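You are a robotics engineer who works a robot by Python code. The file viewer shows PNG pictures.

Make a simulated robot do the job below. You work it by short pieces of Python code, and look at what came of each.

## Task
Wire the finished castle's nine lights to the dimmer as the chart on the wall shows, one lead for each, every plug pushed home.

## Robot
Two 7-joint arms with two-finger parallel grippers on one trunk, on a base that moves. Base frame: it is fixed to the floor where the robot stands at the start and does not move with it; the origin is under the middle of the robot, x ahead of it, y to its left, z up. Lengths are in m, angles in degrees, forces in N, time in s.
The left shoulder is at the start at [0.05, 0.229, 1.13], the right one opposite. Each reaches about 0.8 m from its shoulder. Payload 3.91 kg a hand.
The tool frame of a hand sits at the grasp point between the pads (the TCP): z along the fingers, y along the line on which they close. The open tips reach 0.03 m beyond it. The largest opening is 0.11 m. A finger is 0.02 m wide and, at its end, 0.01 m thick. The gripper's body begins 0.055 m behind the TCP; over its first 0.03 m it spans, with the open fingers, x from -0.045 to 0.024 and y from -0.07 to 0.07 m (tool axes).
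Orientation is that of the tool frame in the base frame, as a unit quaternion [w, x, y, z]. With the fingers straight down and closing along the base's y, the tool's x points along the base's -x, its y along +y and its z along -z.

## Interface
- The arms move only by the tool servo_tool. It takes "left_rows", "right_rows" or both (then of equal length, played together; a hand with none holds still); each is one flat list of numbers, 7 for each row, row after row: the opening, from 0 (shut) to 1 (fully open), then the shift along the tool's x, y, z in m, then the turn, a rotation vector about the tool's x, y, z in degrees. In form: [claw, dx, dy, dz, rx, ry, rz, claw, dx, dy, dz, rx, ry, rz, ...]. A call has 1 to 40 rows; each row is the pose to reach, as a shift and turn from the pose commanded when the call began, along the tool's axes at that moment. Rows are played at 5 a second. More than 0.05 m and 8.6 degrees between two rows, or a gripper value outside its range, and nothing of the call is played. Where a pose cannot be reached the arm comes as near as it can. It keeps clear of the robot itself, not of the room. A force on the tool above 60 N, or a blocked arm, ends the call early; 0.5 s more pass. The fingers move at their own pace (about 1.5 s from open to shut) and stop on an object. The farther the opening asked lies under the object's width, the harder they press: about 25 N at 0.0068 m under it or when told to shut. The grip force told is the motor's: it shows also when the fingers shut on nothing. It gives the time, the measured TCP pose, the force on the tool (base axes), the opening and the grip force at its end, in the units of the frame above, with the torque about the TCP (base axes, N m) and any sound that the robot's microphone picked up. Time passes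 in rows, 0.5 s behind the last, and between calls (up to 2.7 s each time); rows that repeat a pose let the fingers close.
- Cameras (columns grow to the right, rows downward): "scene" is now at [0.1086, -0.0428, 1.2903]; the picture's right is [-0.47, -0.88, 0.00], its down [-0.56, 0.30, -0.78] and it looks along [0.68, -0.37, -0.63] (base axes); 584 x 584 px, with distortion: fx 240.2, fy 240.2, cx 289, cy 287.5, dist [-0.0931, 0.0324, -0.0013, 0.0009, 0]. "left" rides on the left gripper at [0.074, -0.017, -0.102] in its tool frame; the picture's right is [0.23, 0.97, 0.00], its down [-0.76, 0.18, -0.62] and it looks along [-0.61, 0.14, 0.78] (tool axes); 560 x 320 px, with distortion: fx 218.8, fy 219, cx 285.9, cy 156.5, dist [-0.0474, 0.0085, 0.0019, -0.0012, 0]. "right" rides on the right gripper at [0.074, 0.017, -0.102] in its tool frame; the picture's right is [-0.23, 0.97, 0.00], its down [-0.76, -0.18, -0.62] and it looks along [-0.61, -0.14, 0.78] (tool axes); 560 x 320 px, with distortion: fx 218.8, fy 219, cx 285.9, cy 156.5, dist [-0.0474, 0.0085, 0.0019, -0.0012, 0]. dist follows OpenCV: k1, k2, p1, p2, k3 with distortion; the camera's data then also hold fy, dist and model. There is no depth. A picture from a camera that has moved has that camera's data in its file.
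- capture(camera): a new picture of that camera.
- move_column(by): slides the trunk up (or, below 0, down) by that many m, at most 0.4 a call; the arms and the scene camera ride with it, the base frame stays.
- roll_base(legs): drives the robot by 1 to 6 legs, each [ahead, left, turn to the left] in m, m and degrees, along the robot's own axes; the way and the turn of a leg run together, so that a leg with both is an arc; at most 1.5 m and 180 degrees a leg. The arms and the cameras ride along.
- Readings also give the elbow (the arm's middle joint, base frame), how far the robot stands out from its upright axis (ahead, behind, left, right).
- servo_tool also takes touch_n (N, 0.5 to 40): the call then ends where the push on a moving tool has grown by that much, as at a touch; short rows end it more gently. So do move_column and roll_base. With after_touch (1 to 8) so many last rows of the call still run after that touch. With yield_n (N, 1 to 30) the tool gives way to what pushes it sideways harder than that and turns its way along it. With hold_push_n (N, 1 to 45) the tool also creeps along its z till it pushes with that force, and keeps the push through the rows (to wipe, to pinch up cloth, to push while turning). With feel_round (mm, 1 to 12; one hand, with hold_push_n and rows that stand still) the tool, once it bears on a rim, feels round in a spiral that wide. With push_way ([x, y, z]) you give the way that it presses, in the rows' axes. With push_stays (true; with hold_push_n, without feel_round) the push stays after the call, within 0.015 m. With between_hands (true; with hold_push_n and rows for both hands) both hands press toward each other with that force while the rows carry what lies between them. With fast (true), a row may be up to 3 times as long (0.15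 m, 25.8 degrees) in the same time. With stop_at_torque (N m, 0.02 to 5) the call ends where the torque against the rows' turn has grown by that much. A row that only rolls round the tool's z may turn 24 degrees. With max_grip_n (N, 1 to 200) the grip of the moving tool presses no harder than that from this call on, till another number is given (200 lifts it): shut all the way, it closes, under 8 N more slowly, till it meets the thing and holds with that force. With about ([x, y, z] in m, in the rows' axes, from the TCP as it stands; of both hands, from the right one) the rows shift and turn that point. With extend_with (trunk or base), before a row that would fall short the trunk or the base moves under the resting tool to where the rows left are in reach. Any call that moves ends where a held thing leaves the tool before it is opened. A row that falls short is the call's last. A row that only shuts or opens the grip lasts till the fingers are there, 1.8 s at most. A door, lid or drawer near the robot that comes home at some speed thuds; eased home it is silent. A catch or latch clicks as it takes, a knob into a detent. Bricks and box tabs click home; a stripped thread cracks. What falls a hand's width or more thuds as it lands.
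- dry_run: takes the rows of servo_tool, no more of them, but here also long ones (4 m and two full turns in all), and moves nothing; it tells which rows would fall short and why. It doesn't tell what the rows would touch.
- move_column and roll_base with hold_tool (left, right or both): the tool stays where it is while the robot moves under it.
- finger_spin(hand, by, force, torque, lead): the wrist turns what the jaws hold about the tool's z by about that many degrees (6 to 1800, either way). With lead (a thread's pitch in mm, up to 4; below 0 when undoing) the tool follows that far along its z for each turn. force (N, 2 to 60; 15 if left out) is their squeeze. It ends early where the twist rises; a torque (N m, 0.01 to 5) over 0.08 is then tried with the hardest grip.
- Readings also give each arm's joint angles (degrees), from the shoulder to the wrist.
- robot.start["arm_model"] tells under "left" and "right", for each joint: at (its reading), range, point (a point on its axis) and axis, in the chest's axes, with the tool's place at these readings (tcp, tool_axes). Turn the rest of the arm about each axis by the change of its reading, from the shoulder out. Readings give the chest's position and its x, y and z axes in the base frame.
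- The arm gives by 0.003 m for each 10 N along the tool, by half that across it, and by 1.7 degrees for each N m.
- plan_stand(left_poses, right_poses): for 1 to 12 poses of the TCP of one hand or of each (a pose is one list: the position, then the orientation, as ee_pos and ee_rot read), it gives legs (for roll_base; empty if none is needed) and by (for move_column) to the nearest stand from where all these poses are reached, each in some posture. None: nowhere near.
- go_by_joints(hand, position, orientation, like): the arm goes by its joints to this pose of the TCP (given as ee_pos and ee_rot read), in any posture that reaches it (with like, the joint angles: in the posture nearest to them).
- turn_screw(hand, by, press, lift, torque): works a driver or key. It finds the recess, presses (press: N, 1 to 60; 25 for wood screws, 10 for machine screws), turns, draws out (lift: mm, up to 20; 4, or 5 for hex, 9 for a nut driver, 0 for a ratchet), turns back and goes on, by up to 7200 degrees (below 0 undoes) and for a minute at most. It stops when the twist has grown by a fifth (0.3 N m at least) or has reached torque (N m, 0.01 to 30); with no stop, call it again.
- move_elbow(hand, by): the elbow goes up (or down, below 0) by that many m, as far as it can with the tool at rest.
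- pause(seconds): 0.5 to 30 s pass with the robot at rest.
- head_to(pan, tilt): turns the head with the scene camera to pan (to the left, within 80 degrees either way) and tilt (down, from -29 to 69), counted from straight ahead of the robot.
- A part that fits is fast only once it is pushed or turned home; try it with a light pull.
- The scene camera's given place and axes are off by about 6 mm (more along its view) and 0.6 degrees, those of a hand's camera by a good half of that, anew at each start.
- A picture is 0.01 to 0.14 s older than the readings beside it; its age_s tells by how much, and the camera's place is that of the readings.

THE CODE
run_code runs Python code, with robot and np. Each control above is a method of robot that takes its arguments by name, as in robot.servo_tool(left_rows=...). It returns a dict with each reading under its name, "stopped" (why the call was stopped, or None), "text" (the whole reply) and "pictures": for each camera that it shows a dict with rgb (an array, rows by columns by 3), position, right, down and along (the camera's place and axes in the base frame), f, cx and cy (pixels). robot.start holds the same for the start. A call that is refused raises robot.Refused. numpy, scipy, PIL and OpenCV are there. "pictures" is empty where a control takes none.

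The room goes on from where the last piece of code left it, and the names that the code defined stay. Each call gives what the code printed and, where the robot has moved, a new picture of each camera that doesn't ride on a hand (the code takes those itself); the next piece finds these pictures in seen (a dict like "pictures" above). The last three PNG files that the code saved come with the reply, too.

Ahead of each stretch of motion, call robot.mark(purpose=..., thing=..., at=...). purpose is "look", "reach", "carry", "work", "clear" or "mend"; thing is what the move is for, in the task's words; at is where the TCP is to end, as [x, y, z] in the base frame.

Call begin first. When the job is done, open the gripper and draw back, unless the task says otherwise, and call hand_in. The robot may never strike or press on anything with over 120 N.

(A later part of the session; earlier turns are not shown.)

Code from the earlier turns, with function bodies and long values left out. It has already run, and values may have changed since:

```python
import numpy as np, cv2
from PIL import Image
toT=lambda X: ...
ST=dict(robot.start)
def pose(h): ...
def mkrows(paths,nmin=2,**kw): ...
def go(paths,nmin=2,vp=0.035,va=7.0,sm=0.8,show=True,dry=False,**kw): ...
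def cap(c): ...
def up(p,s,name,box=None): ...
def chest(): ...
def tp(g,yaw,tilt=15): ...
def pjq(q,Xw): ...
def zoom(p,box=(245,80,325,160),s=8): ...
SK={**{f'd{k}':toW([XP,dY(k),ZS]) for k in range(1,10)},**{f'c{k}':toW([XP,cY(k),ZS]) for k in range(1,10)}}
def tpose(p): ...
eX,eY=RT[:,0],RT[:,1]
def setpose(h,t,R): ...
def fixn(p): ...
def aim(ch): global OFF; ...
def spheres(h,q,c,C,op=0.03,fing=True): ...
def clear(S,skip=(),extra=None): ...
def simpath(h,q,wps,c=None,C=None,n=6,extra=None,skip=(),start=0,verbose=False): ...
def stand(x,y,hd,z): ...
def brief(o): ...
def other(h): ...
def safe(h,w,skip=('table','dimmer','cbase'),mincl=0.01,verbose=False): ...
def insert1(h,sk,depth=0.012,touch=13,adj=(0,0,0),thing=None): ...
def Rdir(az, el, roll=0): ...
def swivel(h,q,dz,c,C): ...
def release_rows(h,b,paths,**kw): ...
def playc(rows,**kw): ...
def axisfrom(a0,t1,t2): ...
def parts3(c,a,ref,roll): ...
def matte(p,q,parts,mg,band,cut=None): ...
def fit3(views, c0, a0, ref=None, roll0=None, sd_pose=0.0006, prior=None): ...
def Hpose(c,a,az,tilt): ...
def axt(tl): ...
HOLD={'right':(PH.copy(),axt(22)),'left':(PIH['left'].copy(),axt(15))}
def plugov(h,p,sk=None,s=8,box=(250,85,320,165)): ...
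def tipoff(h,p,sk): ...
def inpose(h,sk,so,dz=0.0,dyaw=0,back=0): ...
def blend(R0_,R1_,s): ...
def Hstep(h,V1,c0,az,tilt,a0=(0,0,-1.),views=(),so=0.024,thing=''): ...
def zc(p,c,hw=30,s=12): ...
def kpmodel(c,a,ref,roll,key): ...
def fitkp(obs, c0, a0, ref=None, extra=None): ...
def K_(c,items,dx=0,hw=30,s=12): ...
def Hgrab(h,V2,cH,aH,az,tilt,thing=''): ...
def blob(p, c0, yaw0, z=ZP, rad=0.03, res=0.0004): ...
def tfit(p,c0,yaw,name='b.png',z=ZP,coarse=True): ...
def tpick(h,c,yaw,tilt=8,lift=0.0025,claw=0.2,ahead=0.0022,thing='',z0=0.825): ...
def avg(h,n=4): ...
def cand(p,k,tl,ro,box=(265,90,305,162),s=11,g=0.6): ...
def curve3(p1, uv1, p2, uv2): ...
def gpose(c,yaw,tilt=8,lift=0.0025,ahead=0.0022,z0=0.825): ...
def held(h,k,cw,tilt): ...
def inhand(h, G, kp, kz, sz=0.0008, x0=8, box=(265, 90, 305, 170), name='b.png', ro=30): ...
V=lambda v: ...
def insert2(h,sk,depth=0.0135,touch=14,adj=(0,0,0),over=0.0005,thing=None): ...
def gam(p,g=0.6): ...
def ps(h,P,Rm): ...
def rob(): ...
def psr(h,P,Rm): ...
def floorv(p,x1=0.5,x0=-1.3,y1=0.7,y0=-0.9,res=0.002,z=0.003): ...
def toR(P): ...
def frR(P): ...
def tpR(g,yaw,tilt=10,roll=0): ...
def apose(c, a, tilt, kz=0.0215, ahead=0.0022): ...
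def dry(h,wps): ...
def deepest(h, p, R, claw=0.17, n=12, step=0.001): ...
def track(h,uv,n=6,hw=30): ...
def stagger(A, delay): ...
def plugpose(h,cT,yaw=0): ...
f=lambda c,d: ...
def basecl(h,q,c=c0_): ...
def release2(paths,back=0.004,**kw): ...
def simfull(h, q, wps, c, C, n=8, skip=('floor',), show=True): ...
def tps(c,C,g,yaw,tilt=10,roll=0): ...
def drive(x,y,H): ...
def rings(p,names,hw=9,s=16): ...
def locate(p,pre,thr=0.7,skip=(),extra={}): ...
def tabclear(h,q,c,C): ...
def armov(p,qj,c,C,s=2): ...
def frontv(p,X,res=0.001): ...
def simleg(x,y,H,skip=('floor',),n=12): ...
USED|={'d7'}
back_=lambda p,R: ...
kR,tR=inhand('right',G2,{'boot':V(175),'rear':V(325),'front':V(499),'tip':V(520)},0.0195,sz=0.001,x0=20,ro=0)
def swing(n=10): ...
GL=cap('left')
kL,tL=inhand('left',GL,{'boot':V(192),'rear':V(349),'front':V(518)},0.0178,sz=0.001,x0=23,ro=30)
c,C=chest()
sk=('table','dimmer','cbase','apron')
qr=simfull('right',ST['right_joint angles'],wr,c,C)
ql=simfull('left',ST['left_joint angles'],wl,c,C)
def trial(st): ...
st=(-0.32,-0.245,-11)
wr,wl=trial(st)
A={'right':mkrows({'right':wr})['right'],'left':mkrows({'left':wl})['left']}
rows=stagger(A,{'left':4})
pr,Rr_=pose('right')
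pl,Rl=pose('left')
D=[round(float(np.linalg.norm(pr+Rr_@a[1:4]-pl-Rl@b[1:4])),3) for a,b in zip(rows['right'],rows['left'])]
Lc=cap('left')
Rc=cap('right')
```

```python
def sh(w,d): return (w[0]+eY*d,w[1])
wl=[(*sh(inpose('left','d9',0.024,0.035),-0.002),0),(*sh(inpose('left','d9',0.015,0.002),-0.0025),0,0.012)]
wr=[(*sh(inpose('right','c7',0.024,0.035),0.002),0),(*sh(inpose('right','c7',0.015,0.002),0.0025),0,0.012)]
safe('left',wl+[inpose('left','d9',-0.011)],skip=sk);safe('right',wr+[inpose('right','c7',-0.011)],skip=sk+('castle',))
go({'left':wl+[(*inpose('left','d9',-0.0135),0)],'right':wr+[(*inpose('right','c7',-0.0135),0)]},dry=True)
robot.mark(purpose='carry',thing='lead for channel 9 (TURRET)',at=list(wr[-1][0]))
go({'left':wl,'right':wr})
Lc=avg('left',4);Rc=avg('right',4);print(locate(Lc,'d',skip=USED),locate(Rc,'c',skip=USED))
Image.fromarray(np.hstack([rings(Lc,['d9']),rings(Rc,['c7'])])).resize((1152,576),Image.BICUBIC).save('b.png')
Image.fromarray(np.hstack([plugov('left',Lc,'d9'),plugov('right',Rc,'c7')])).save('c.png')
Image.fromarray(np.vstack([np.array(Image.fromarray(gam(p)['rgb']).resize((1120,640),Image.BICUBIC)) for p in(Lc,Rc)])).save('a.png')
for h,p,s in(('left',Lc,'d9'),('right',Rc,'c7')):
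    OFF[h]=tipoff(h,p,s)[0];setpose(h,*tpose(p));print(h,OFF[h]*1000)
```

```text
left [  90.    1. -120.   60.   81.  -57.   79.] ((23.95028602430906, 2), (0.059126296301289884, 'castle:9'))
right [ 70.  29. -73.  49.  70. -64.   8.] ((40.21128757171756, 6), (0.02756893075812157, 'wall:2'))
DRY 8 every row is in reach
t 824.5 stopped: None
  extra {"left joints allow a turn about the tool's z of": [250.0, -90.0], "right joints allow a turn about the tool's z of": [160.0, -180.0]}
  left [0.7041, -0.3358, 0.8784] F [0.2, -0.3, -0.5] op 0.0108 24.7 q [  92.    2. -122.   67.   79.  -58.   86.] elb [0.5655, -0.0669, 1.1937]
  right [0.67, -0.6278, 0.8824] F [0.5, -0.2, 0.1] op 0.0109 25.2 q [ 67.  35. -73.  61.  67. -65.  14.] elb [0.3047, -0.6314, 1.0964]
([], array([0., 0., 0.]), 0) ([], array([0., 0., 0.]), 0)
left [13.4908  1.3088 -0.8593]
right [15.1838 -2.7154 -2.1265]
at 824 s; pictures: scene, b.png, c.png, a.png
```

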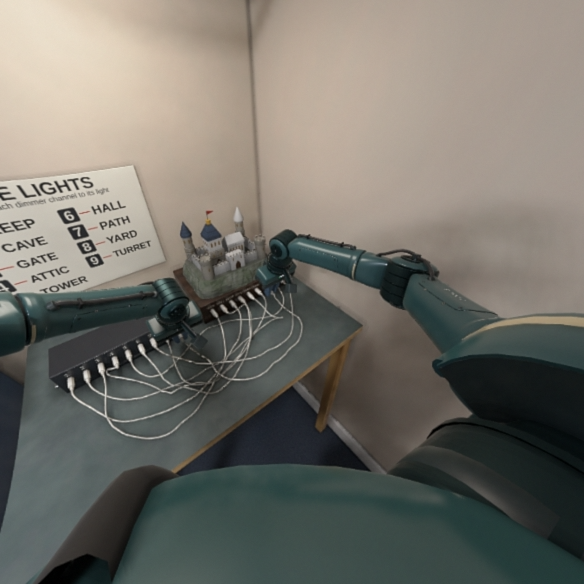

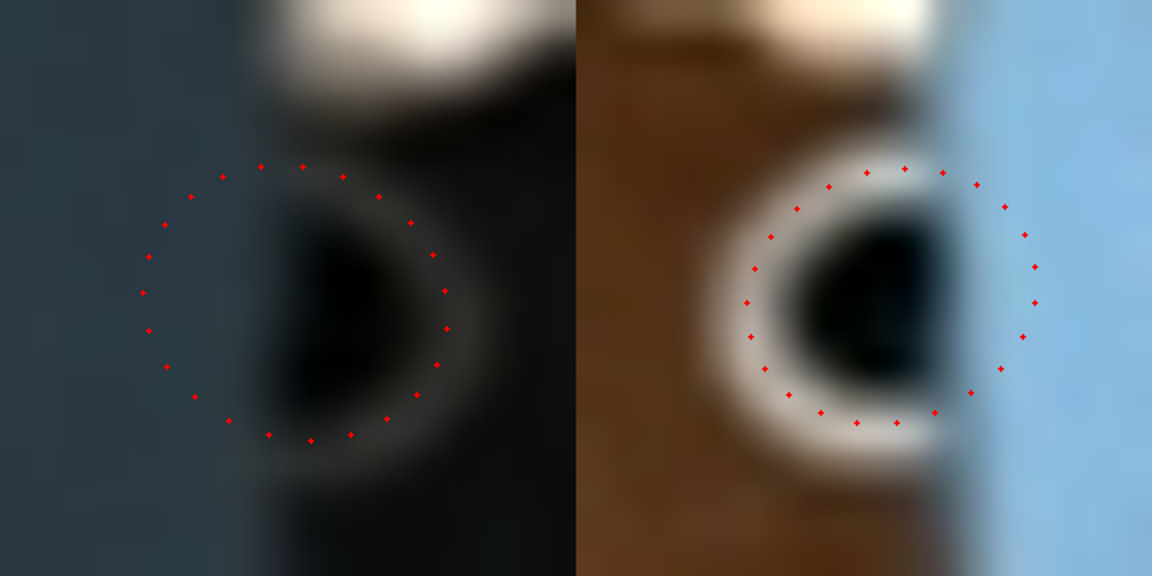

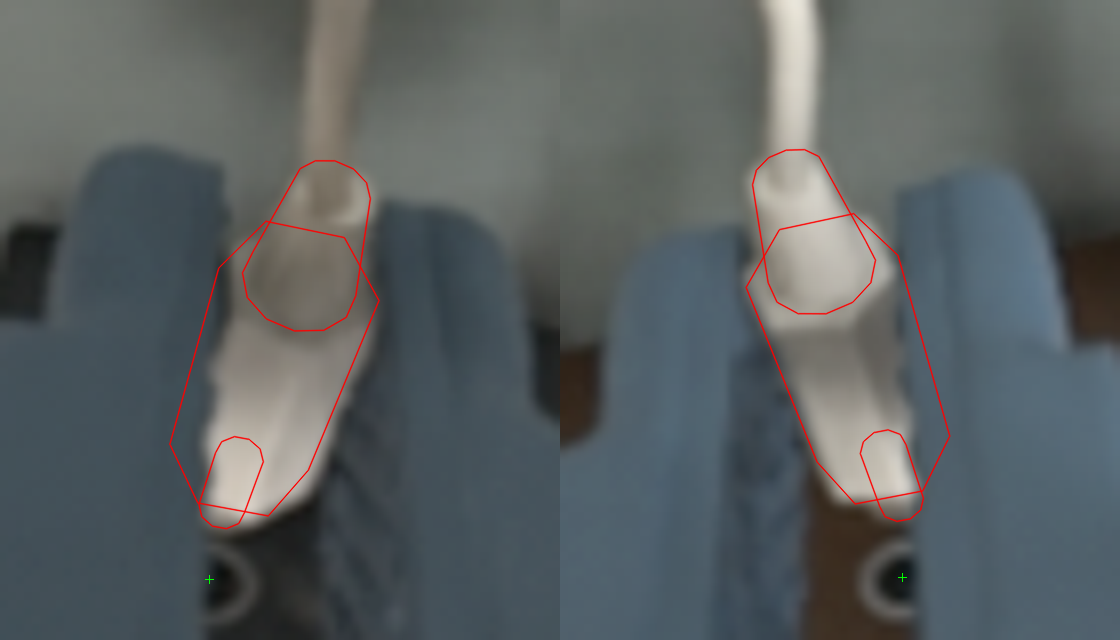

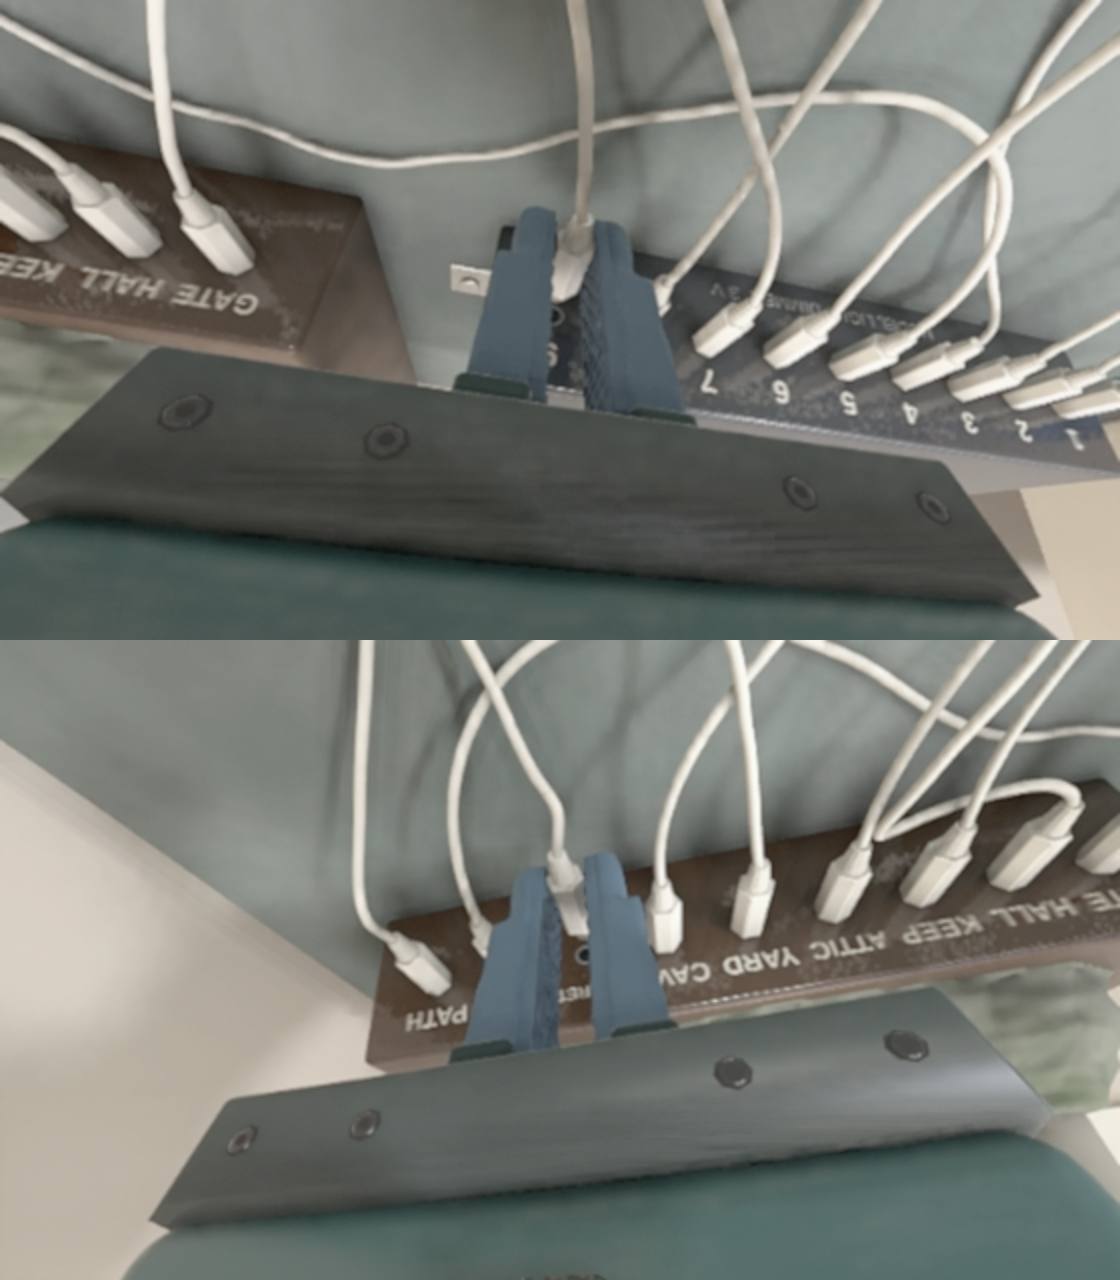

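```python
r=insert2('right','c7',adj=(0,-0.0002,0.0002),thing='plug into the TURRET socket')
if r.get('heard')=='snap':
    USED|={'c7'};Image.open('c.png').save('b.png')
    Lc=avg('left',2);OFF['left']=tipoff('left',Lc,'d9')[0];setpose('left',*tpose(Lc));print(OFF['left']*1000)
    r=insert2('left','d9',adj=(0,0.0002,0.0),thing='plug into dimmer channel 9')
```

```text
t 828.1 stopped: stopped in row 14 (right hand): the force on the tool changed by as much as was asked; the commanded pose now lies on the row's line, as far along as the tool got
  extra {"right joints allow a turn about the tool's z of": [170.0, -180.0], 'heard': 'snap', 'stopped in row 14 (right hand)': "the force on the tool changed by as much as was asked; the commanded pose now lies on the row's line, as far along as the tool got"}
  left [0.7039, -0.3361, 0.8788] F [-0.8, -0.2, -1.3] op 0.0108 24.9 q [  91.    2. -122.   67.   79.  -58.   86.] elb [0.5624, -0.0706, 1.1902]
  right [0.693, -0.6331, 0.8814] F [-4.5, 1.6, 2.4] op 0.0109 24.6 q [ 69.  29. -72.  50.  69. -65.   8.] elb [0.3313, -0.6102, 1.0986]
right ([], array([0., 0., 0.]), 0) off [-9.2 -0.6 -1. ] axis [ 1.     0.001 -0.006] F [-4.7  1.1  2.4]
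stopped in row 14 (right hand): the force on the tool changed by as much as was asked; the commanded pose now lies on the row's line, as far along as the tool got HEARD snap torque [ 0.0111 -0.0088  0.01  ]
[13.6444  1.5834 -1.2867]
t 831.3 stopped: None
  extra {"left joints allow a turn about the tool's z of": [250.0, -90.0], 'heard': 'snap'}
  left [0.7268, -0.3374, 0.8776] F [-6.5, 2.7, 2.1] op 0.0108 24.8 q [  89.    1. -120.   59.   81.  -57.   79.] elb [0.5583, -0.0717, 1.1751]
  right [0.6929, -0.6329, 0.8812] F [-3.3, -0.4, 2.6] op 0.0109 24.7 q [ 69.  29. -72.  50.  68. -64.   8.] elb [0.3332, -0.6091, 1.0981]
left ([], array([0., 0., 0.]), 0) off [-9.6 -0.2 -0.2] axis [ 1.     0.001 -0.002] F [-6.8  1.9  2.1]
None HEARD snap torque [0.0163 0.0321 0.08  ]
at 831 s; pictures: scene, b.png, a.png, c.png
```

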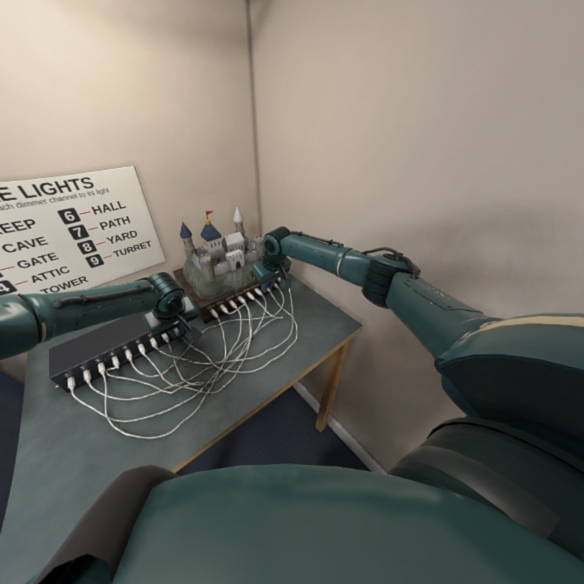

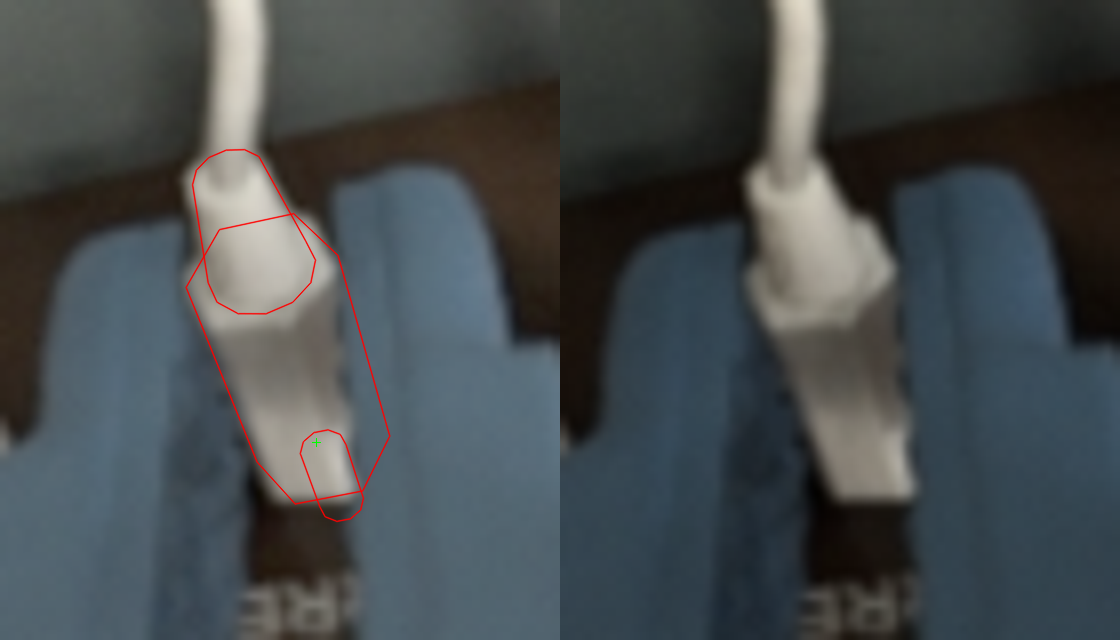

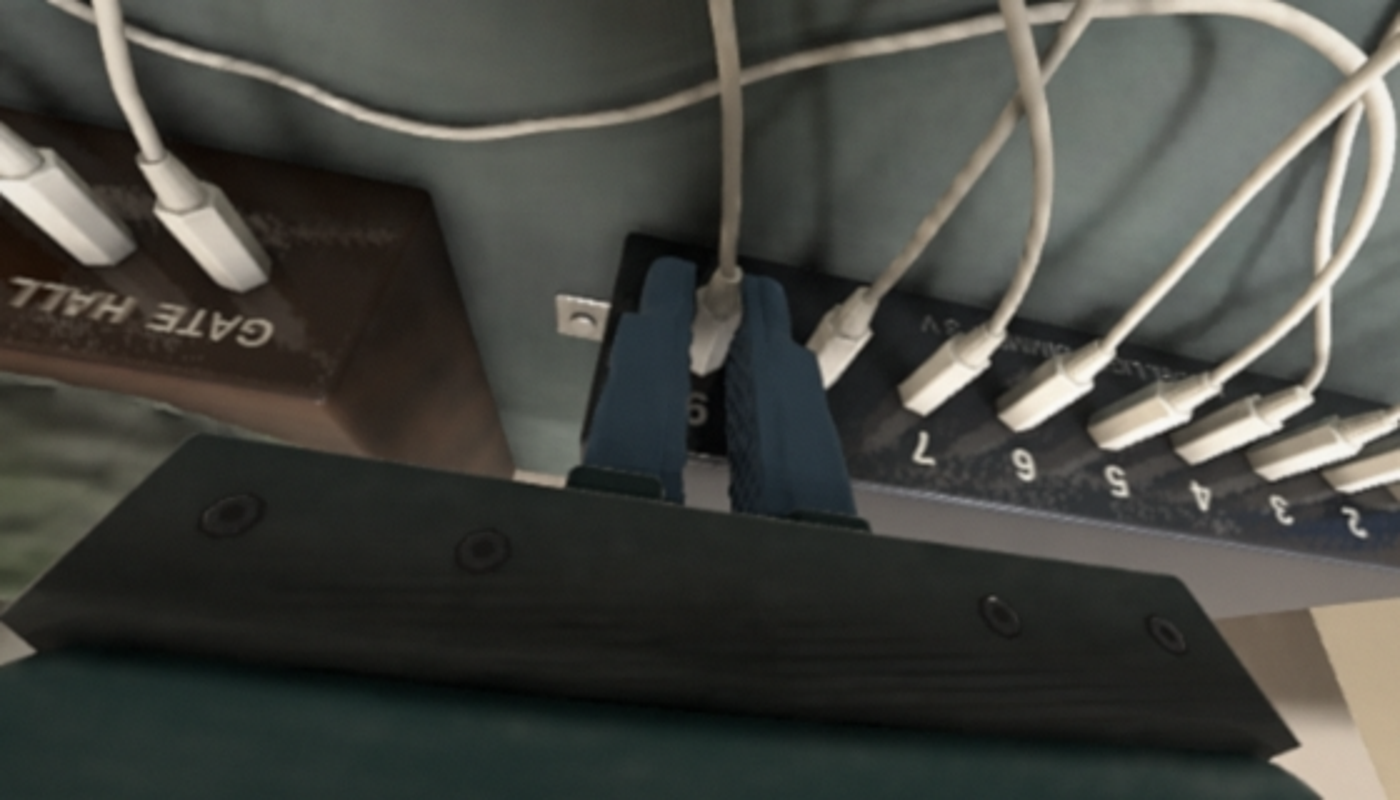

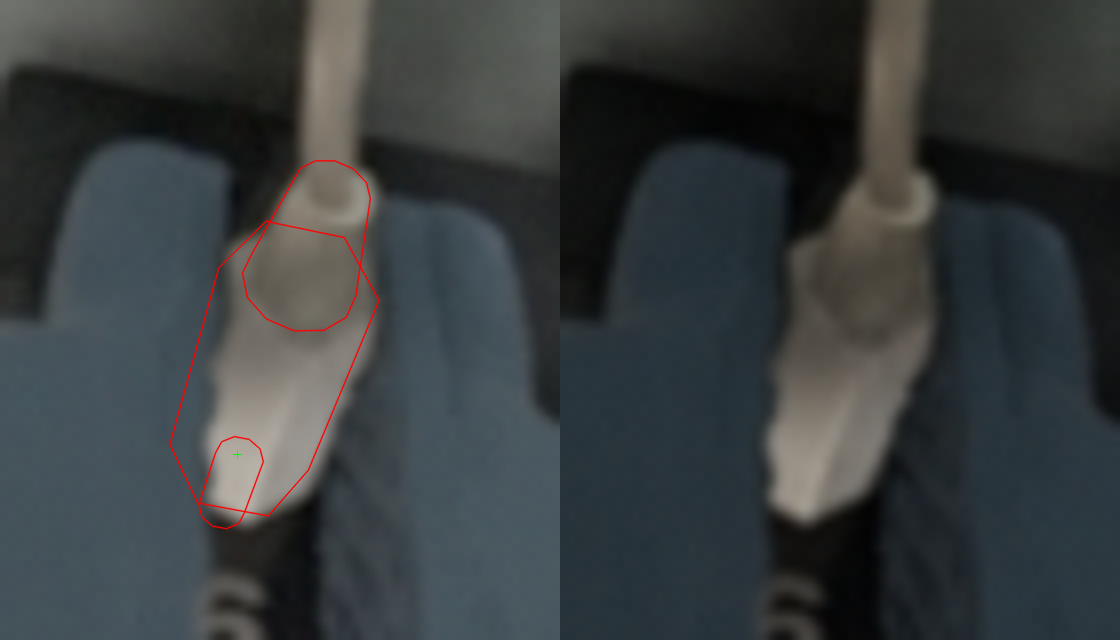

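```python
USED|={'d9'}
pl,Rl=pose('left');pr,Rr_=pose('right')
wl=[(pl+[0,0,0.035]-eX*0.006,Rl,0.2,0.018),(pl+[0,0,0.085]-eX*0.05+eY*0.04,Rl,0.4),(*tp([0.10,-0.19,0.97],0,10),0.7)]
for g in([0.15,-0.48,0.98],[0.17,-0.45,1.0],[0.18,-0.45,0.98]):
    wr=[(pr+[0,0,0.035]-eX*0.004,Rr_,0.2,0.018),(pr+[0,0,0.075]-eX*0.02+eY*0.06,Rr_,0.4),(*tp(g,0,10),0.7)]
    res=simpath('right',ST['right_joint angles'],wr,skip=sk+('castle',));print(g,res)
    if res[2][0]>0.02: break
ql_=simpath('left',ST['left_joint angles'],wl,skip=sk);print(ql_)
c,C=chest();print(clear(spheres('right',res[0],c,C),(),spheres('left',ql_[0],c,C)))
assert res[2][0]>0.02 and ql_[1][0]>3 and ql_[2][0]>0.02
rows=release2({'left':wl,'right':wr},back=0.0003,sm=0.6);rows['left'][:,1:4]+=(-eX*0.0022)@Rl
print([ (round(float((pl+Rl@a[1:4]-pl)[2]),3),round(a[0],2)) for a in rows['left'][:9]])
robot.mark(purpose='clear',thing='lead for channel 9 (TURRET)',at=list(wr[-1][0]))
r=playc(rows);print(r.get('heard'))
S=avg('scene',4);Lc=avg('left',4);Rc=avg('right',4)
Image.fromarray(zoom(gam(S),(40,260,330,460),5)).save('a.png');up(gam(Lc),2.5,'b.png');up(gam(Rc),2.5,'c.png')
```

```text
[0.15, -0.48, 0.98] (array([ 75.8373,  34.9908, -72.0079,  99.2257,  72.3567, -94.8148,  48.8108]), (20.18519433520214, 6), (0.05055308569091373, 'wall:2'))
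(array([ 113.8306,   37.5145, -119.1406,  123.3756,   88.0847,  -68.8712,   94.7925]), (20.624362462295963, 4), (0.06018746255363588, 'castle:9'))
(0.05424316990675822, 'wall:2')
[(0.0, np.float64(0.0)), (0.0, np.float64(0.2)), (0.007, np.float64(0.2)), (0.023, np.float64(0.2)), (0.042, np.float64(0.24)), (0.063, np.float64(0.31)), (0.081, np.float64(0.39)), (0.09, np.float64(0.46)), (0.096, np.float64(0.52))]
t 835.0 stopped: None
  extra {"left joints allow a turn about the tool's z of": [260.0, -70.0], "right joints allow a turn about the tool's z of": [130.0, -220.0]}
  left [0.5643, -0.1569, 0.99] F [0.5, -0.3, -0.1] op 0.0767 0.2 q [ 114.   37. -120.  124.   88.  -68.   95.] elb [0.5486, 0.1269, 1.2873]
  right [0.5814, -0.4507, 1.0017] F [1.0, -0.9, -1.2] op 0.0773 0.1 q [ 76.  35. -72.  99.  73. -94.  49.] elb [0.3195, -0.6352, 1.1333]
None
at 835 s; pictures: scene, a.png, b.png, c.png
```

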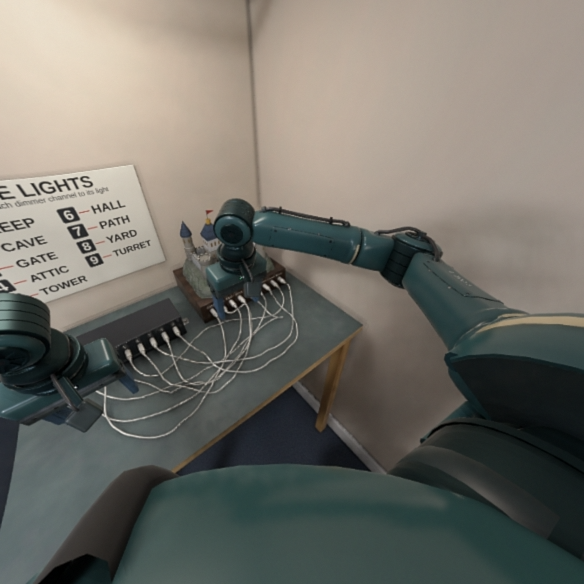

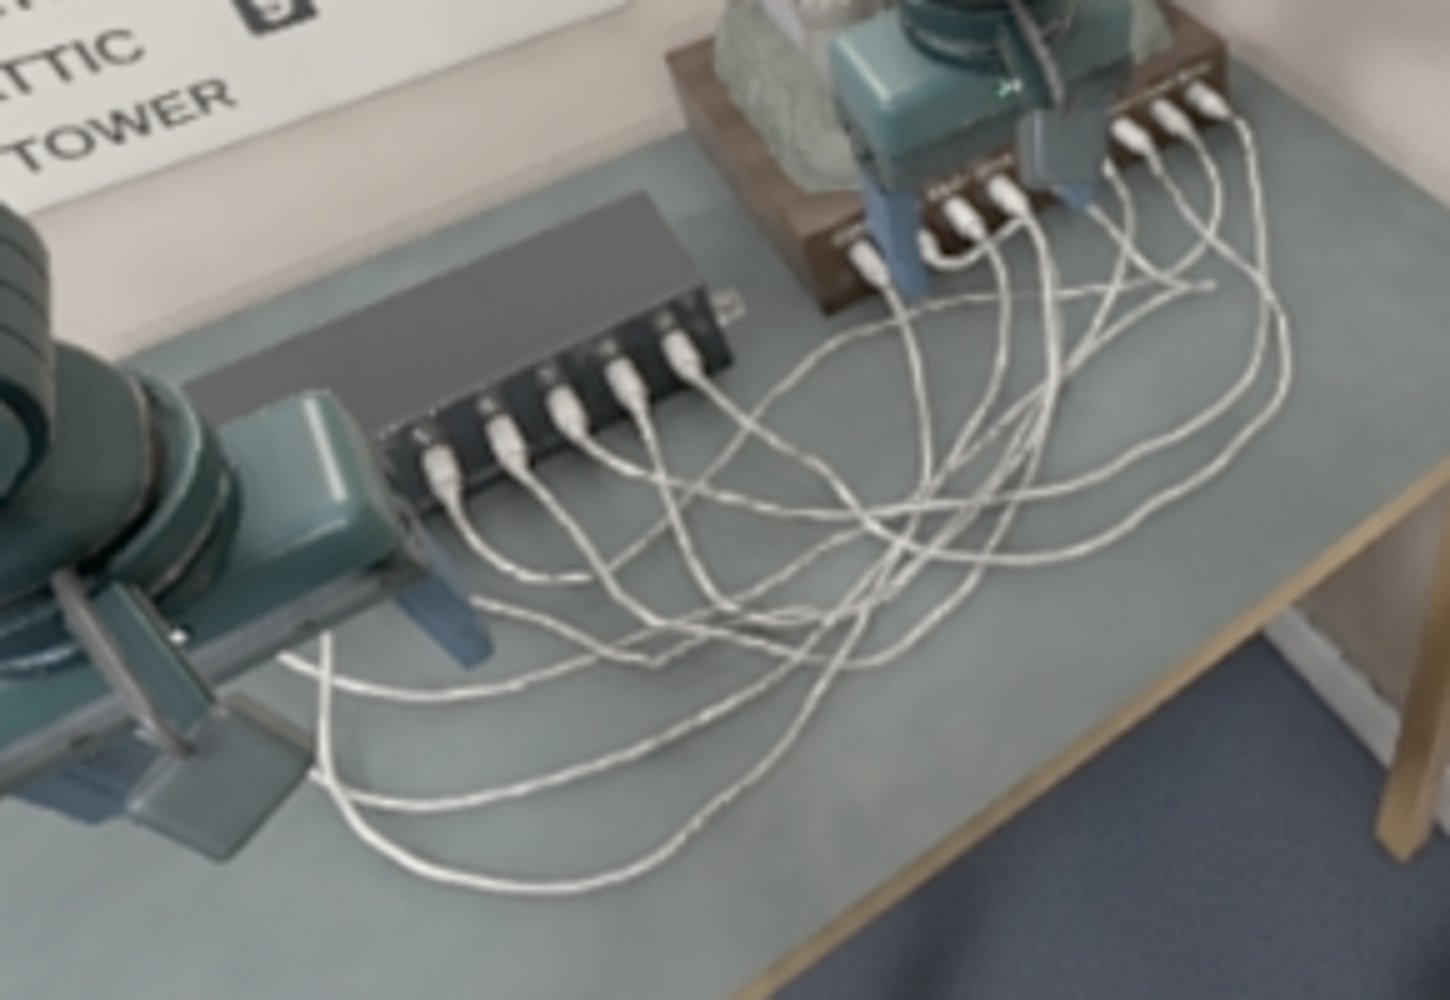

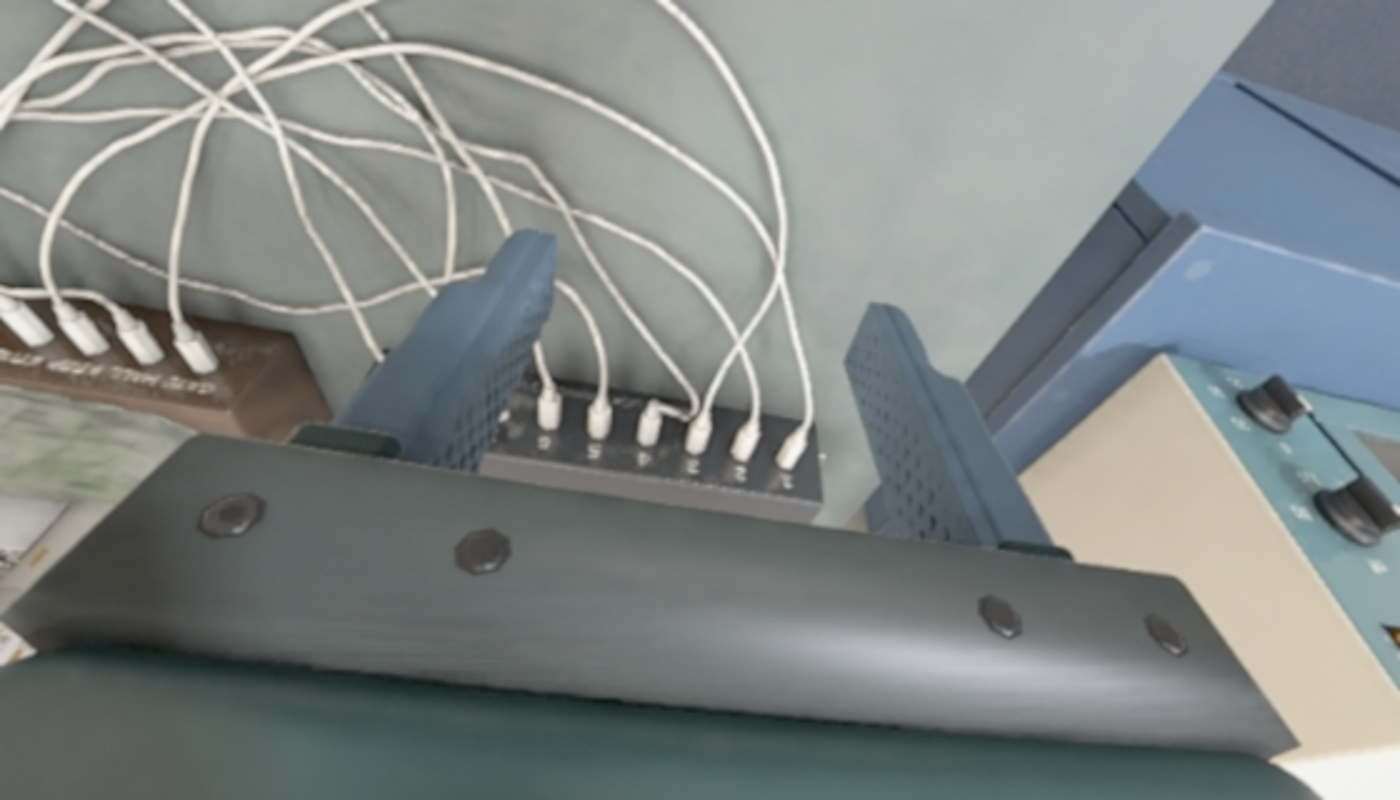

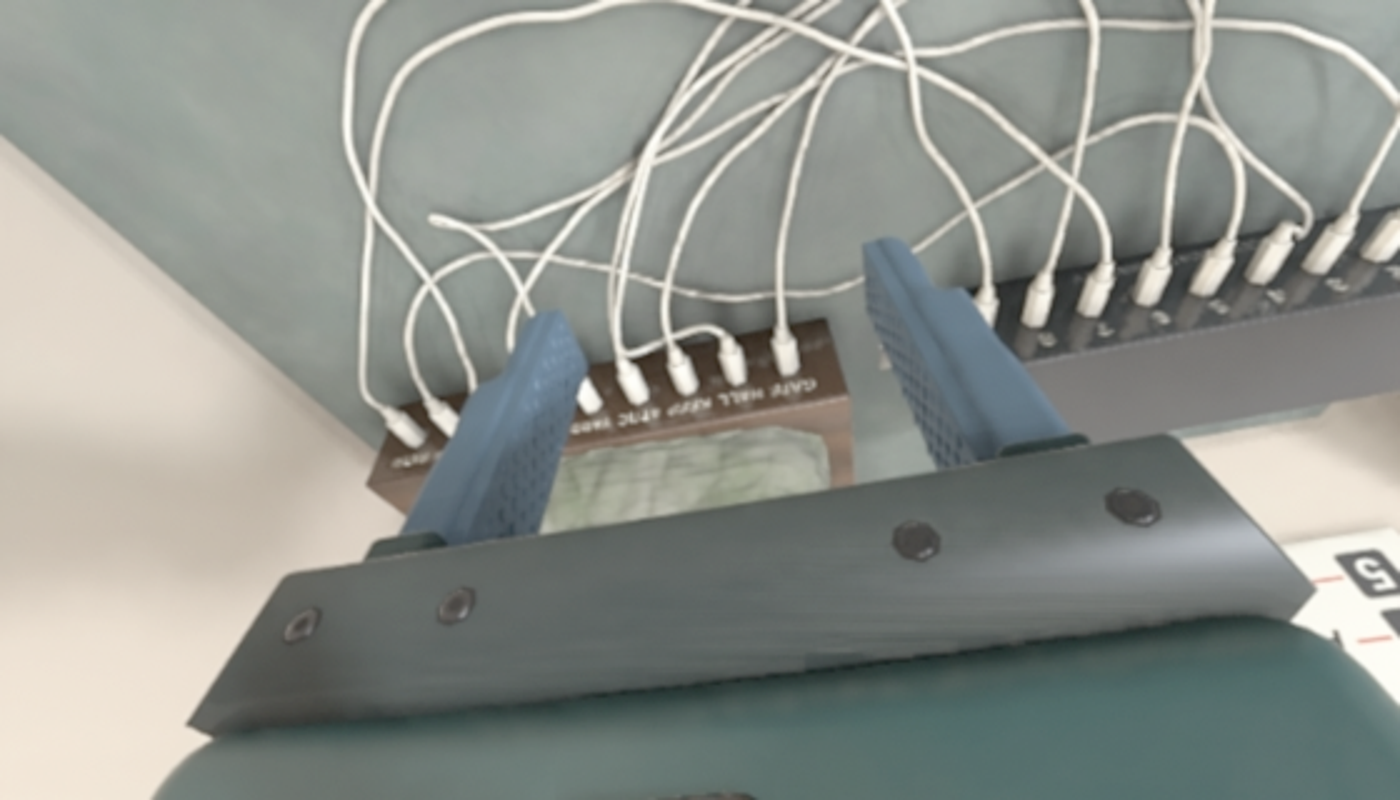

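```python
def seat(p,names,box,s):
    q=fixn(p);im=zoom(gam(p),box,s).copy()
    for n in names:
        for part in parts3(SK[n]-eX*0.01175,eX,eY,0)[:2]:
            P=((pjq(q,part)+0.5-box[:2])*s).astype('i4');cv2.polylines(im,[cv2.convexHull(P)],True,(255,0,0),1)
    return im
a=seat(Lc,['d%d'%i for i in range(1,7)],(195,140,345,205),9);b=seat(Rc,['c%d'%i for i in range(1,10)],(140,115,340,195),7);c_=seat(Rc,['d%d'%i for i in range(2,10)],(380,70,560,145),7)
Wd=1400;pad=lambda x:np.pad(x,((0,4),(0,Wd-x.shape[1]),(0,0)))
Image.fromarray(np.vstack([pad(a),pad(b),pad(c_)])).save('a.png')
def enh(p,box,s):
    im=p['rgb'][box[1]:box[3],box[0]:box[2]].astype('f4');im=cv2.resize(im,None,fx=s,fy=s,interpolation=cv2.INTER_LANCZOS4);im=im+1.2*(im-cv2.GaussianBlur(im,(0,0),s*1.0))
    lo,hi=np.percentile(im,5),np.percentile(im,99.9);return (np.clip((im-lo)/(hi-lo),0,1)*255).astype('u1')
Ra8=avg('right',8);La8=avg('left',8);Sa8=avg('scene',8)
Image.fromarray(enh(Ra8,(215,0,355,160),8)).save('b.png')
Image.fromarray(enh(Sa8,(190,285,290,400),11)).save('c.png')
```

```text
at 835 s; pictures: a.png, b.png, c.png
```

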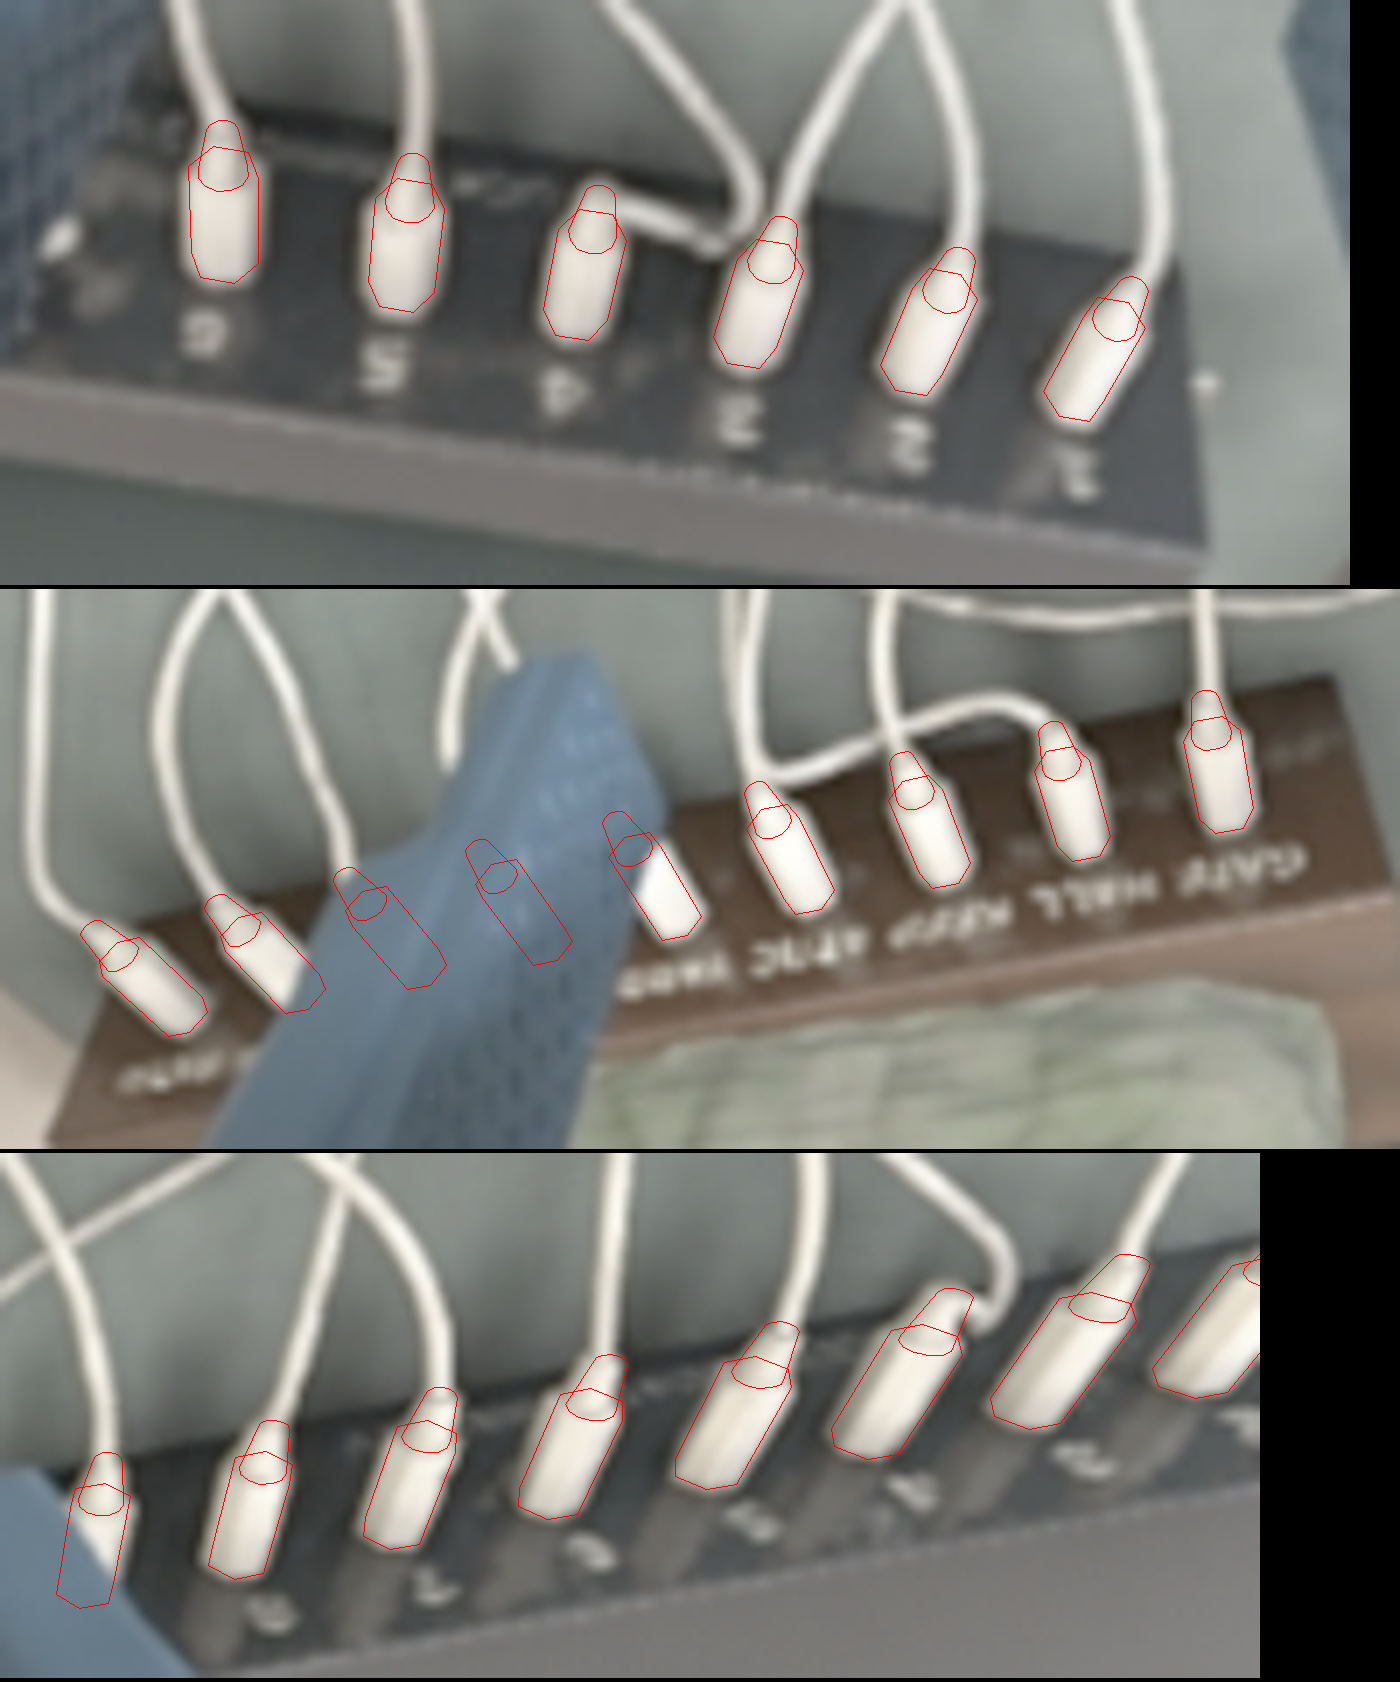

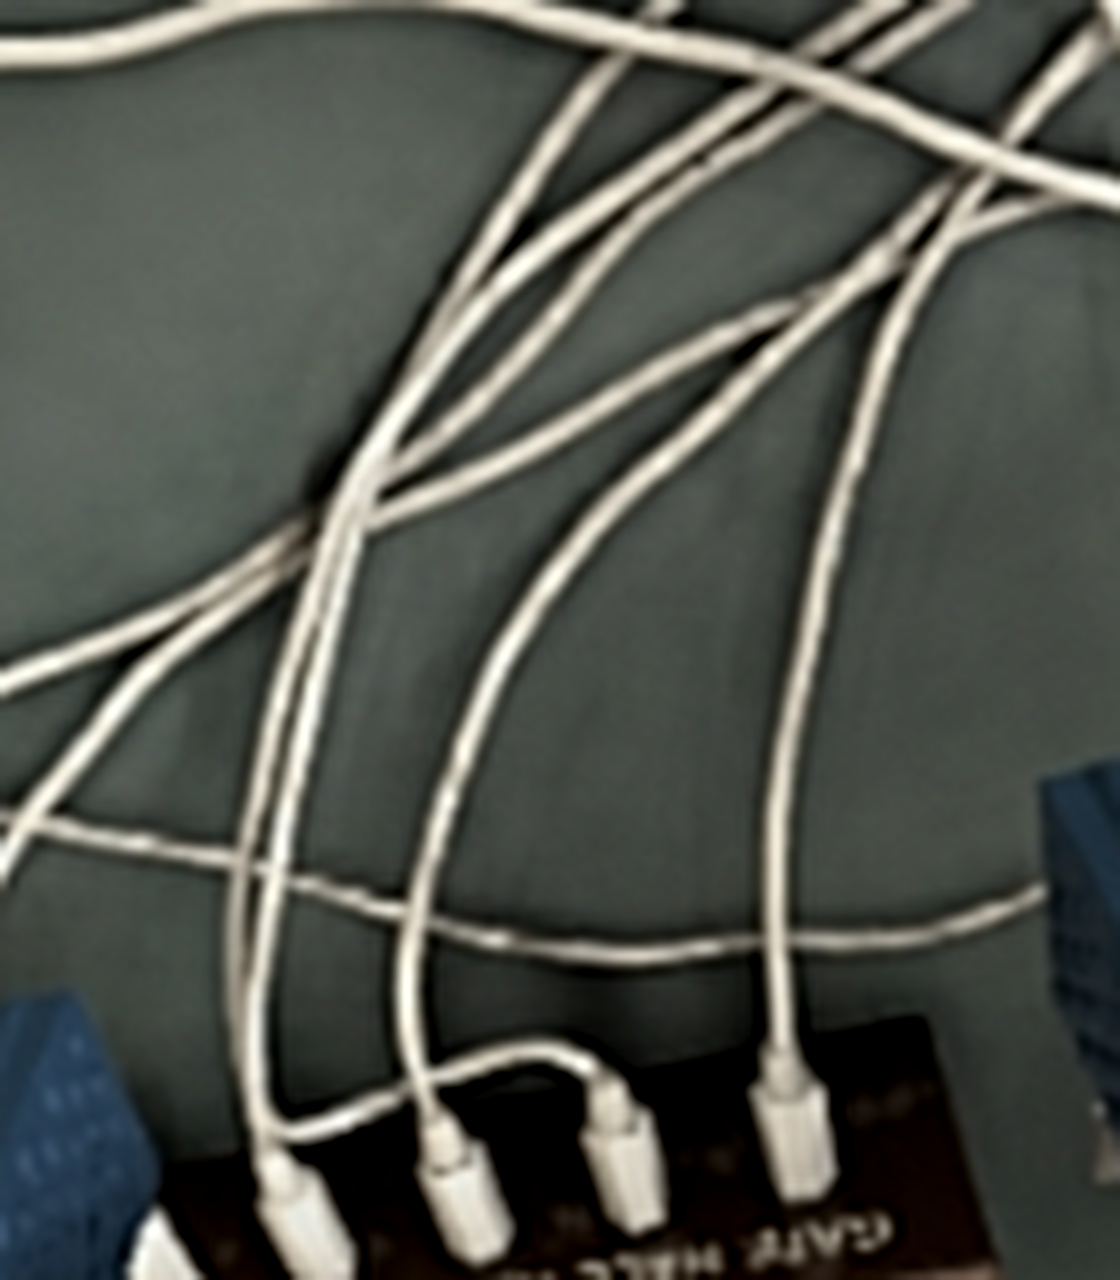

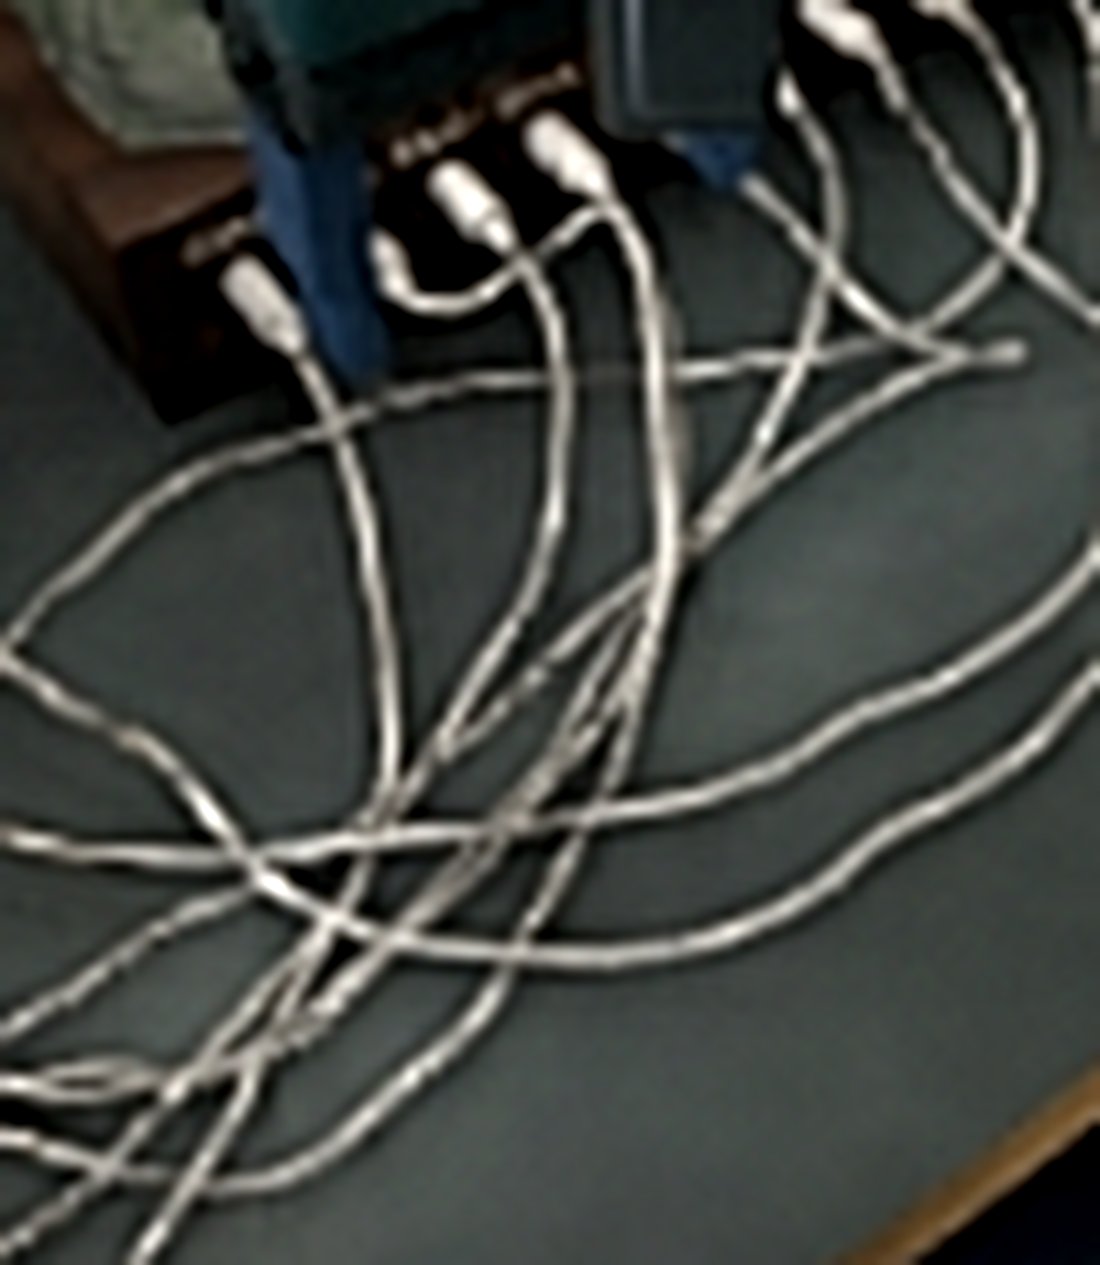

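Request:
hand_in()

```text
Handed in.
```

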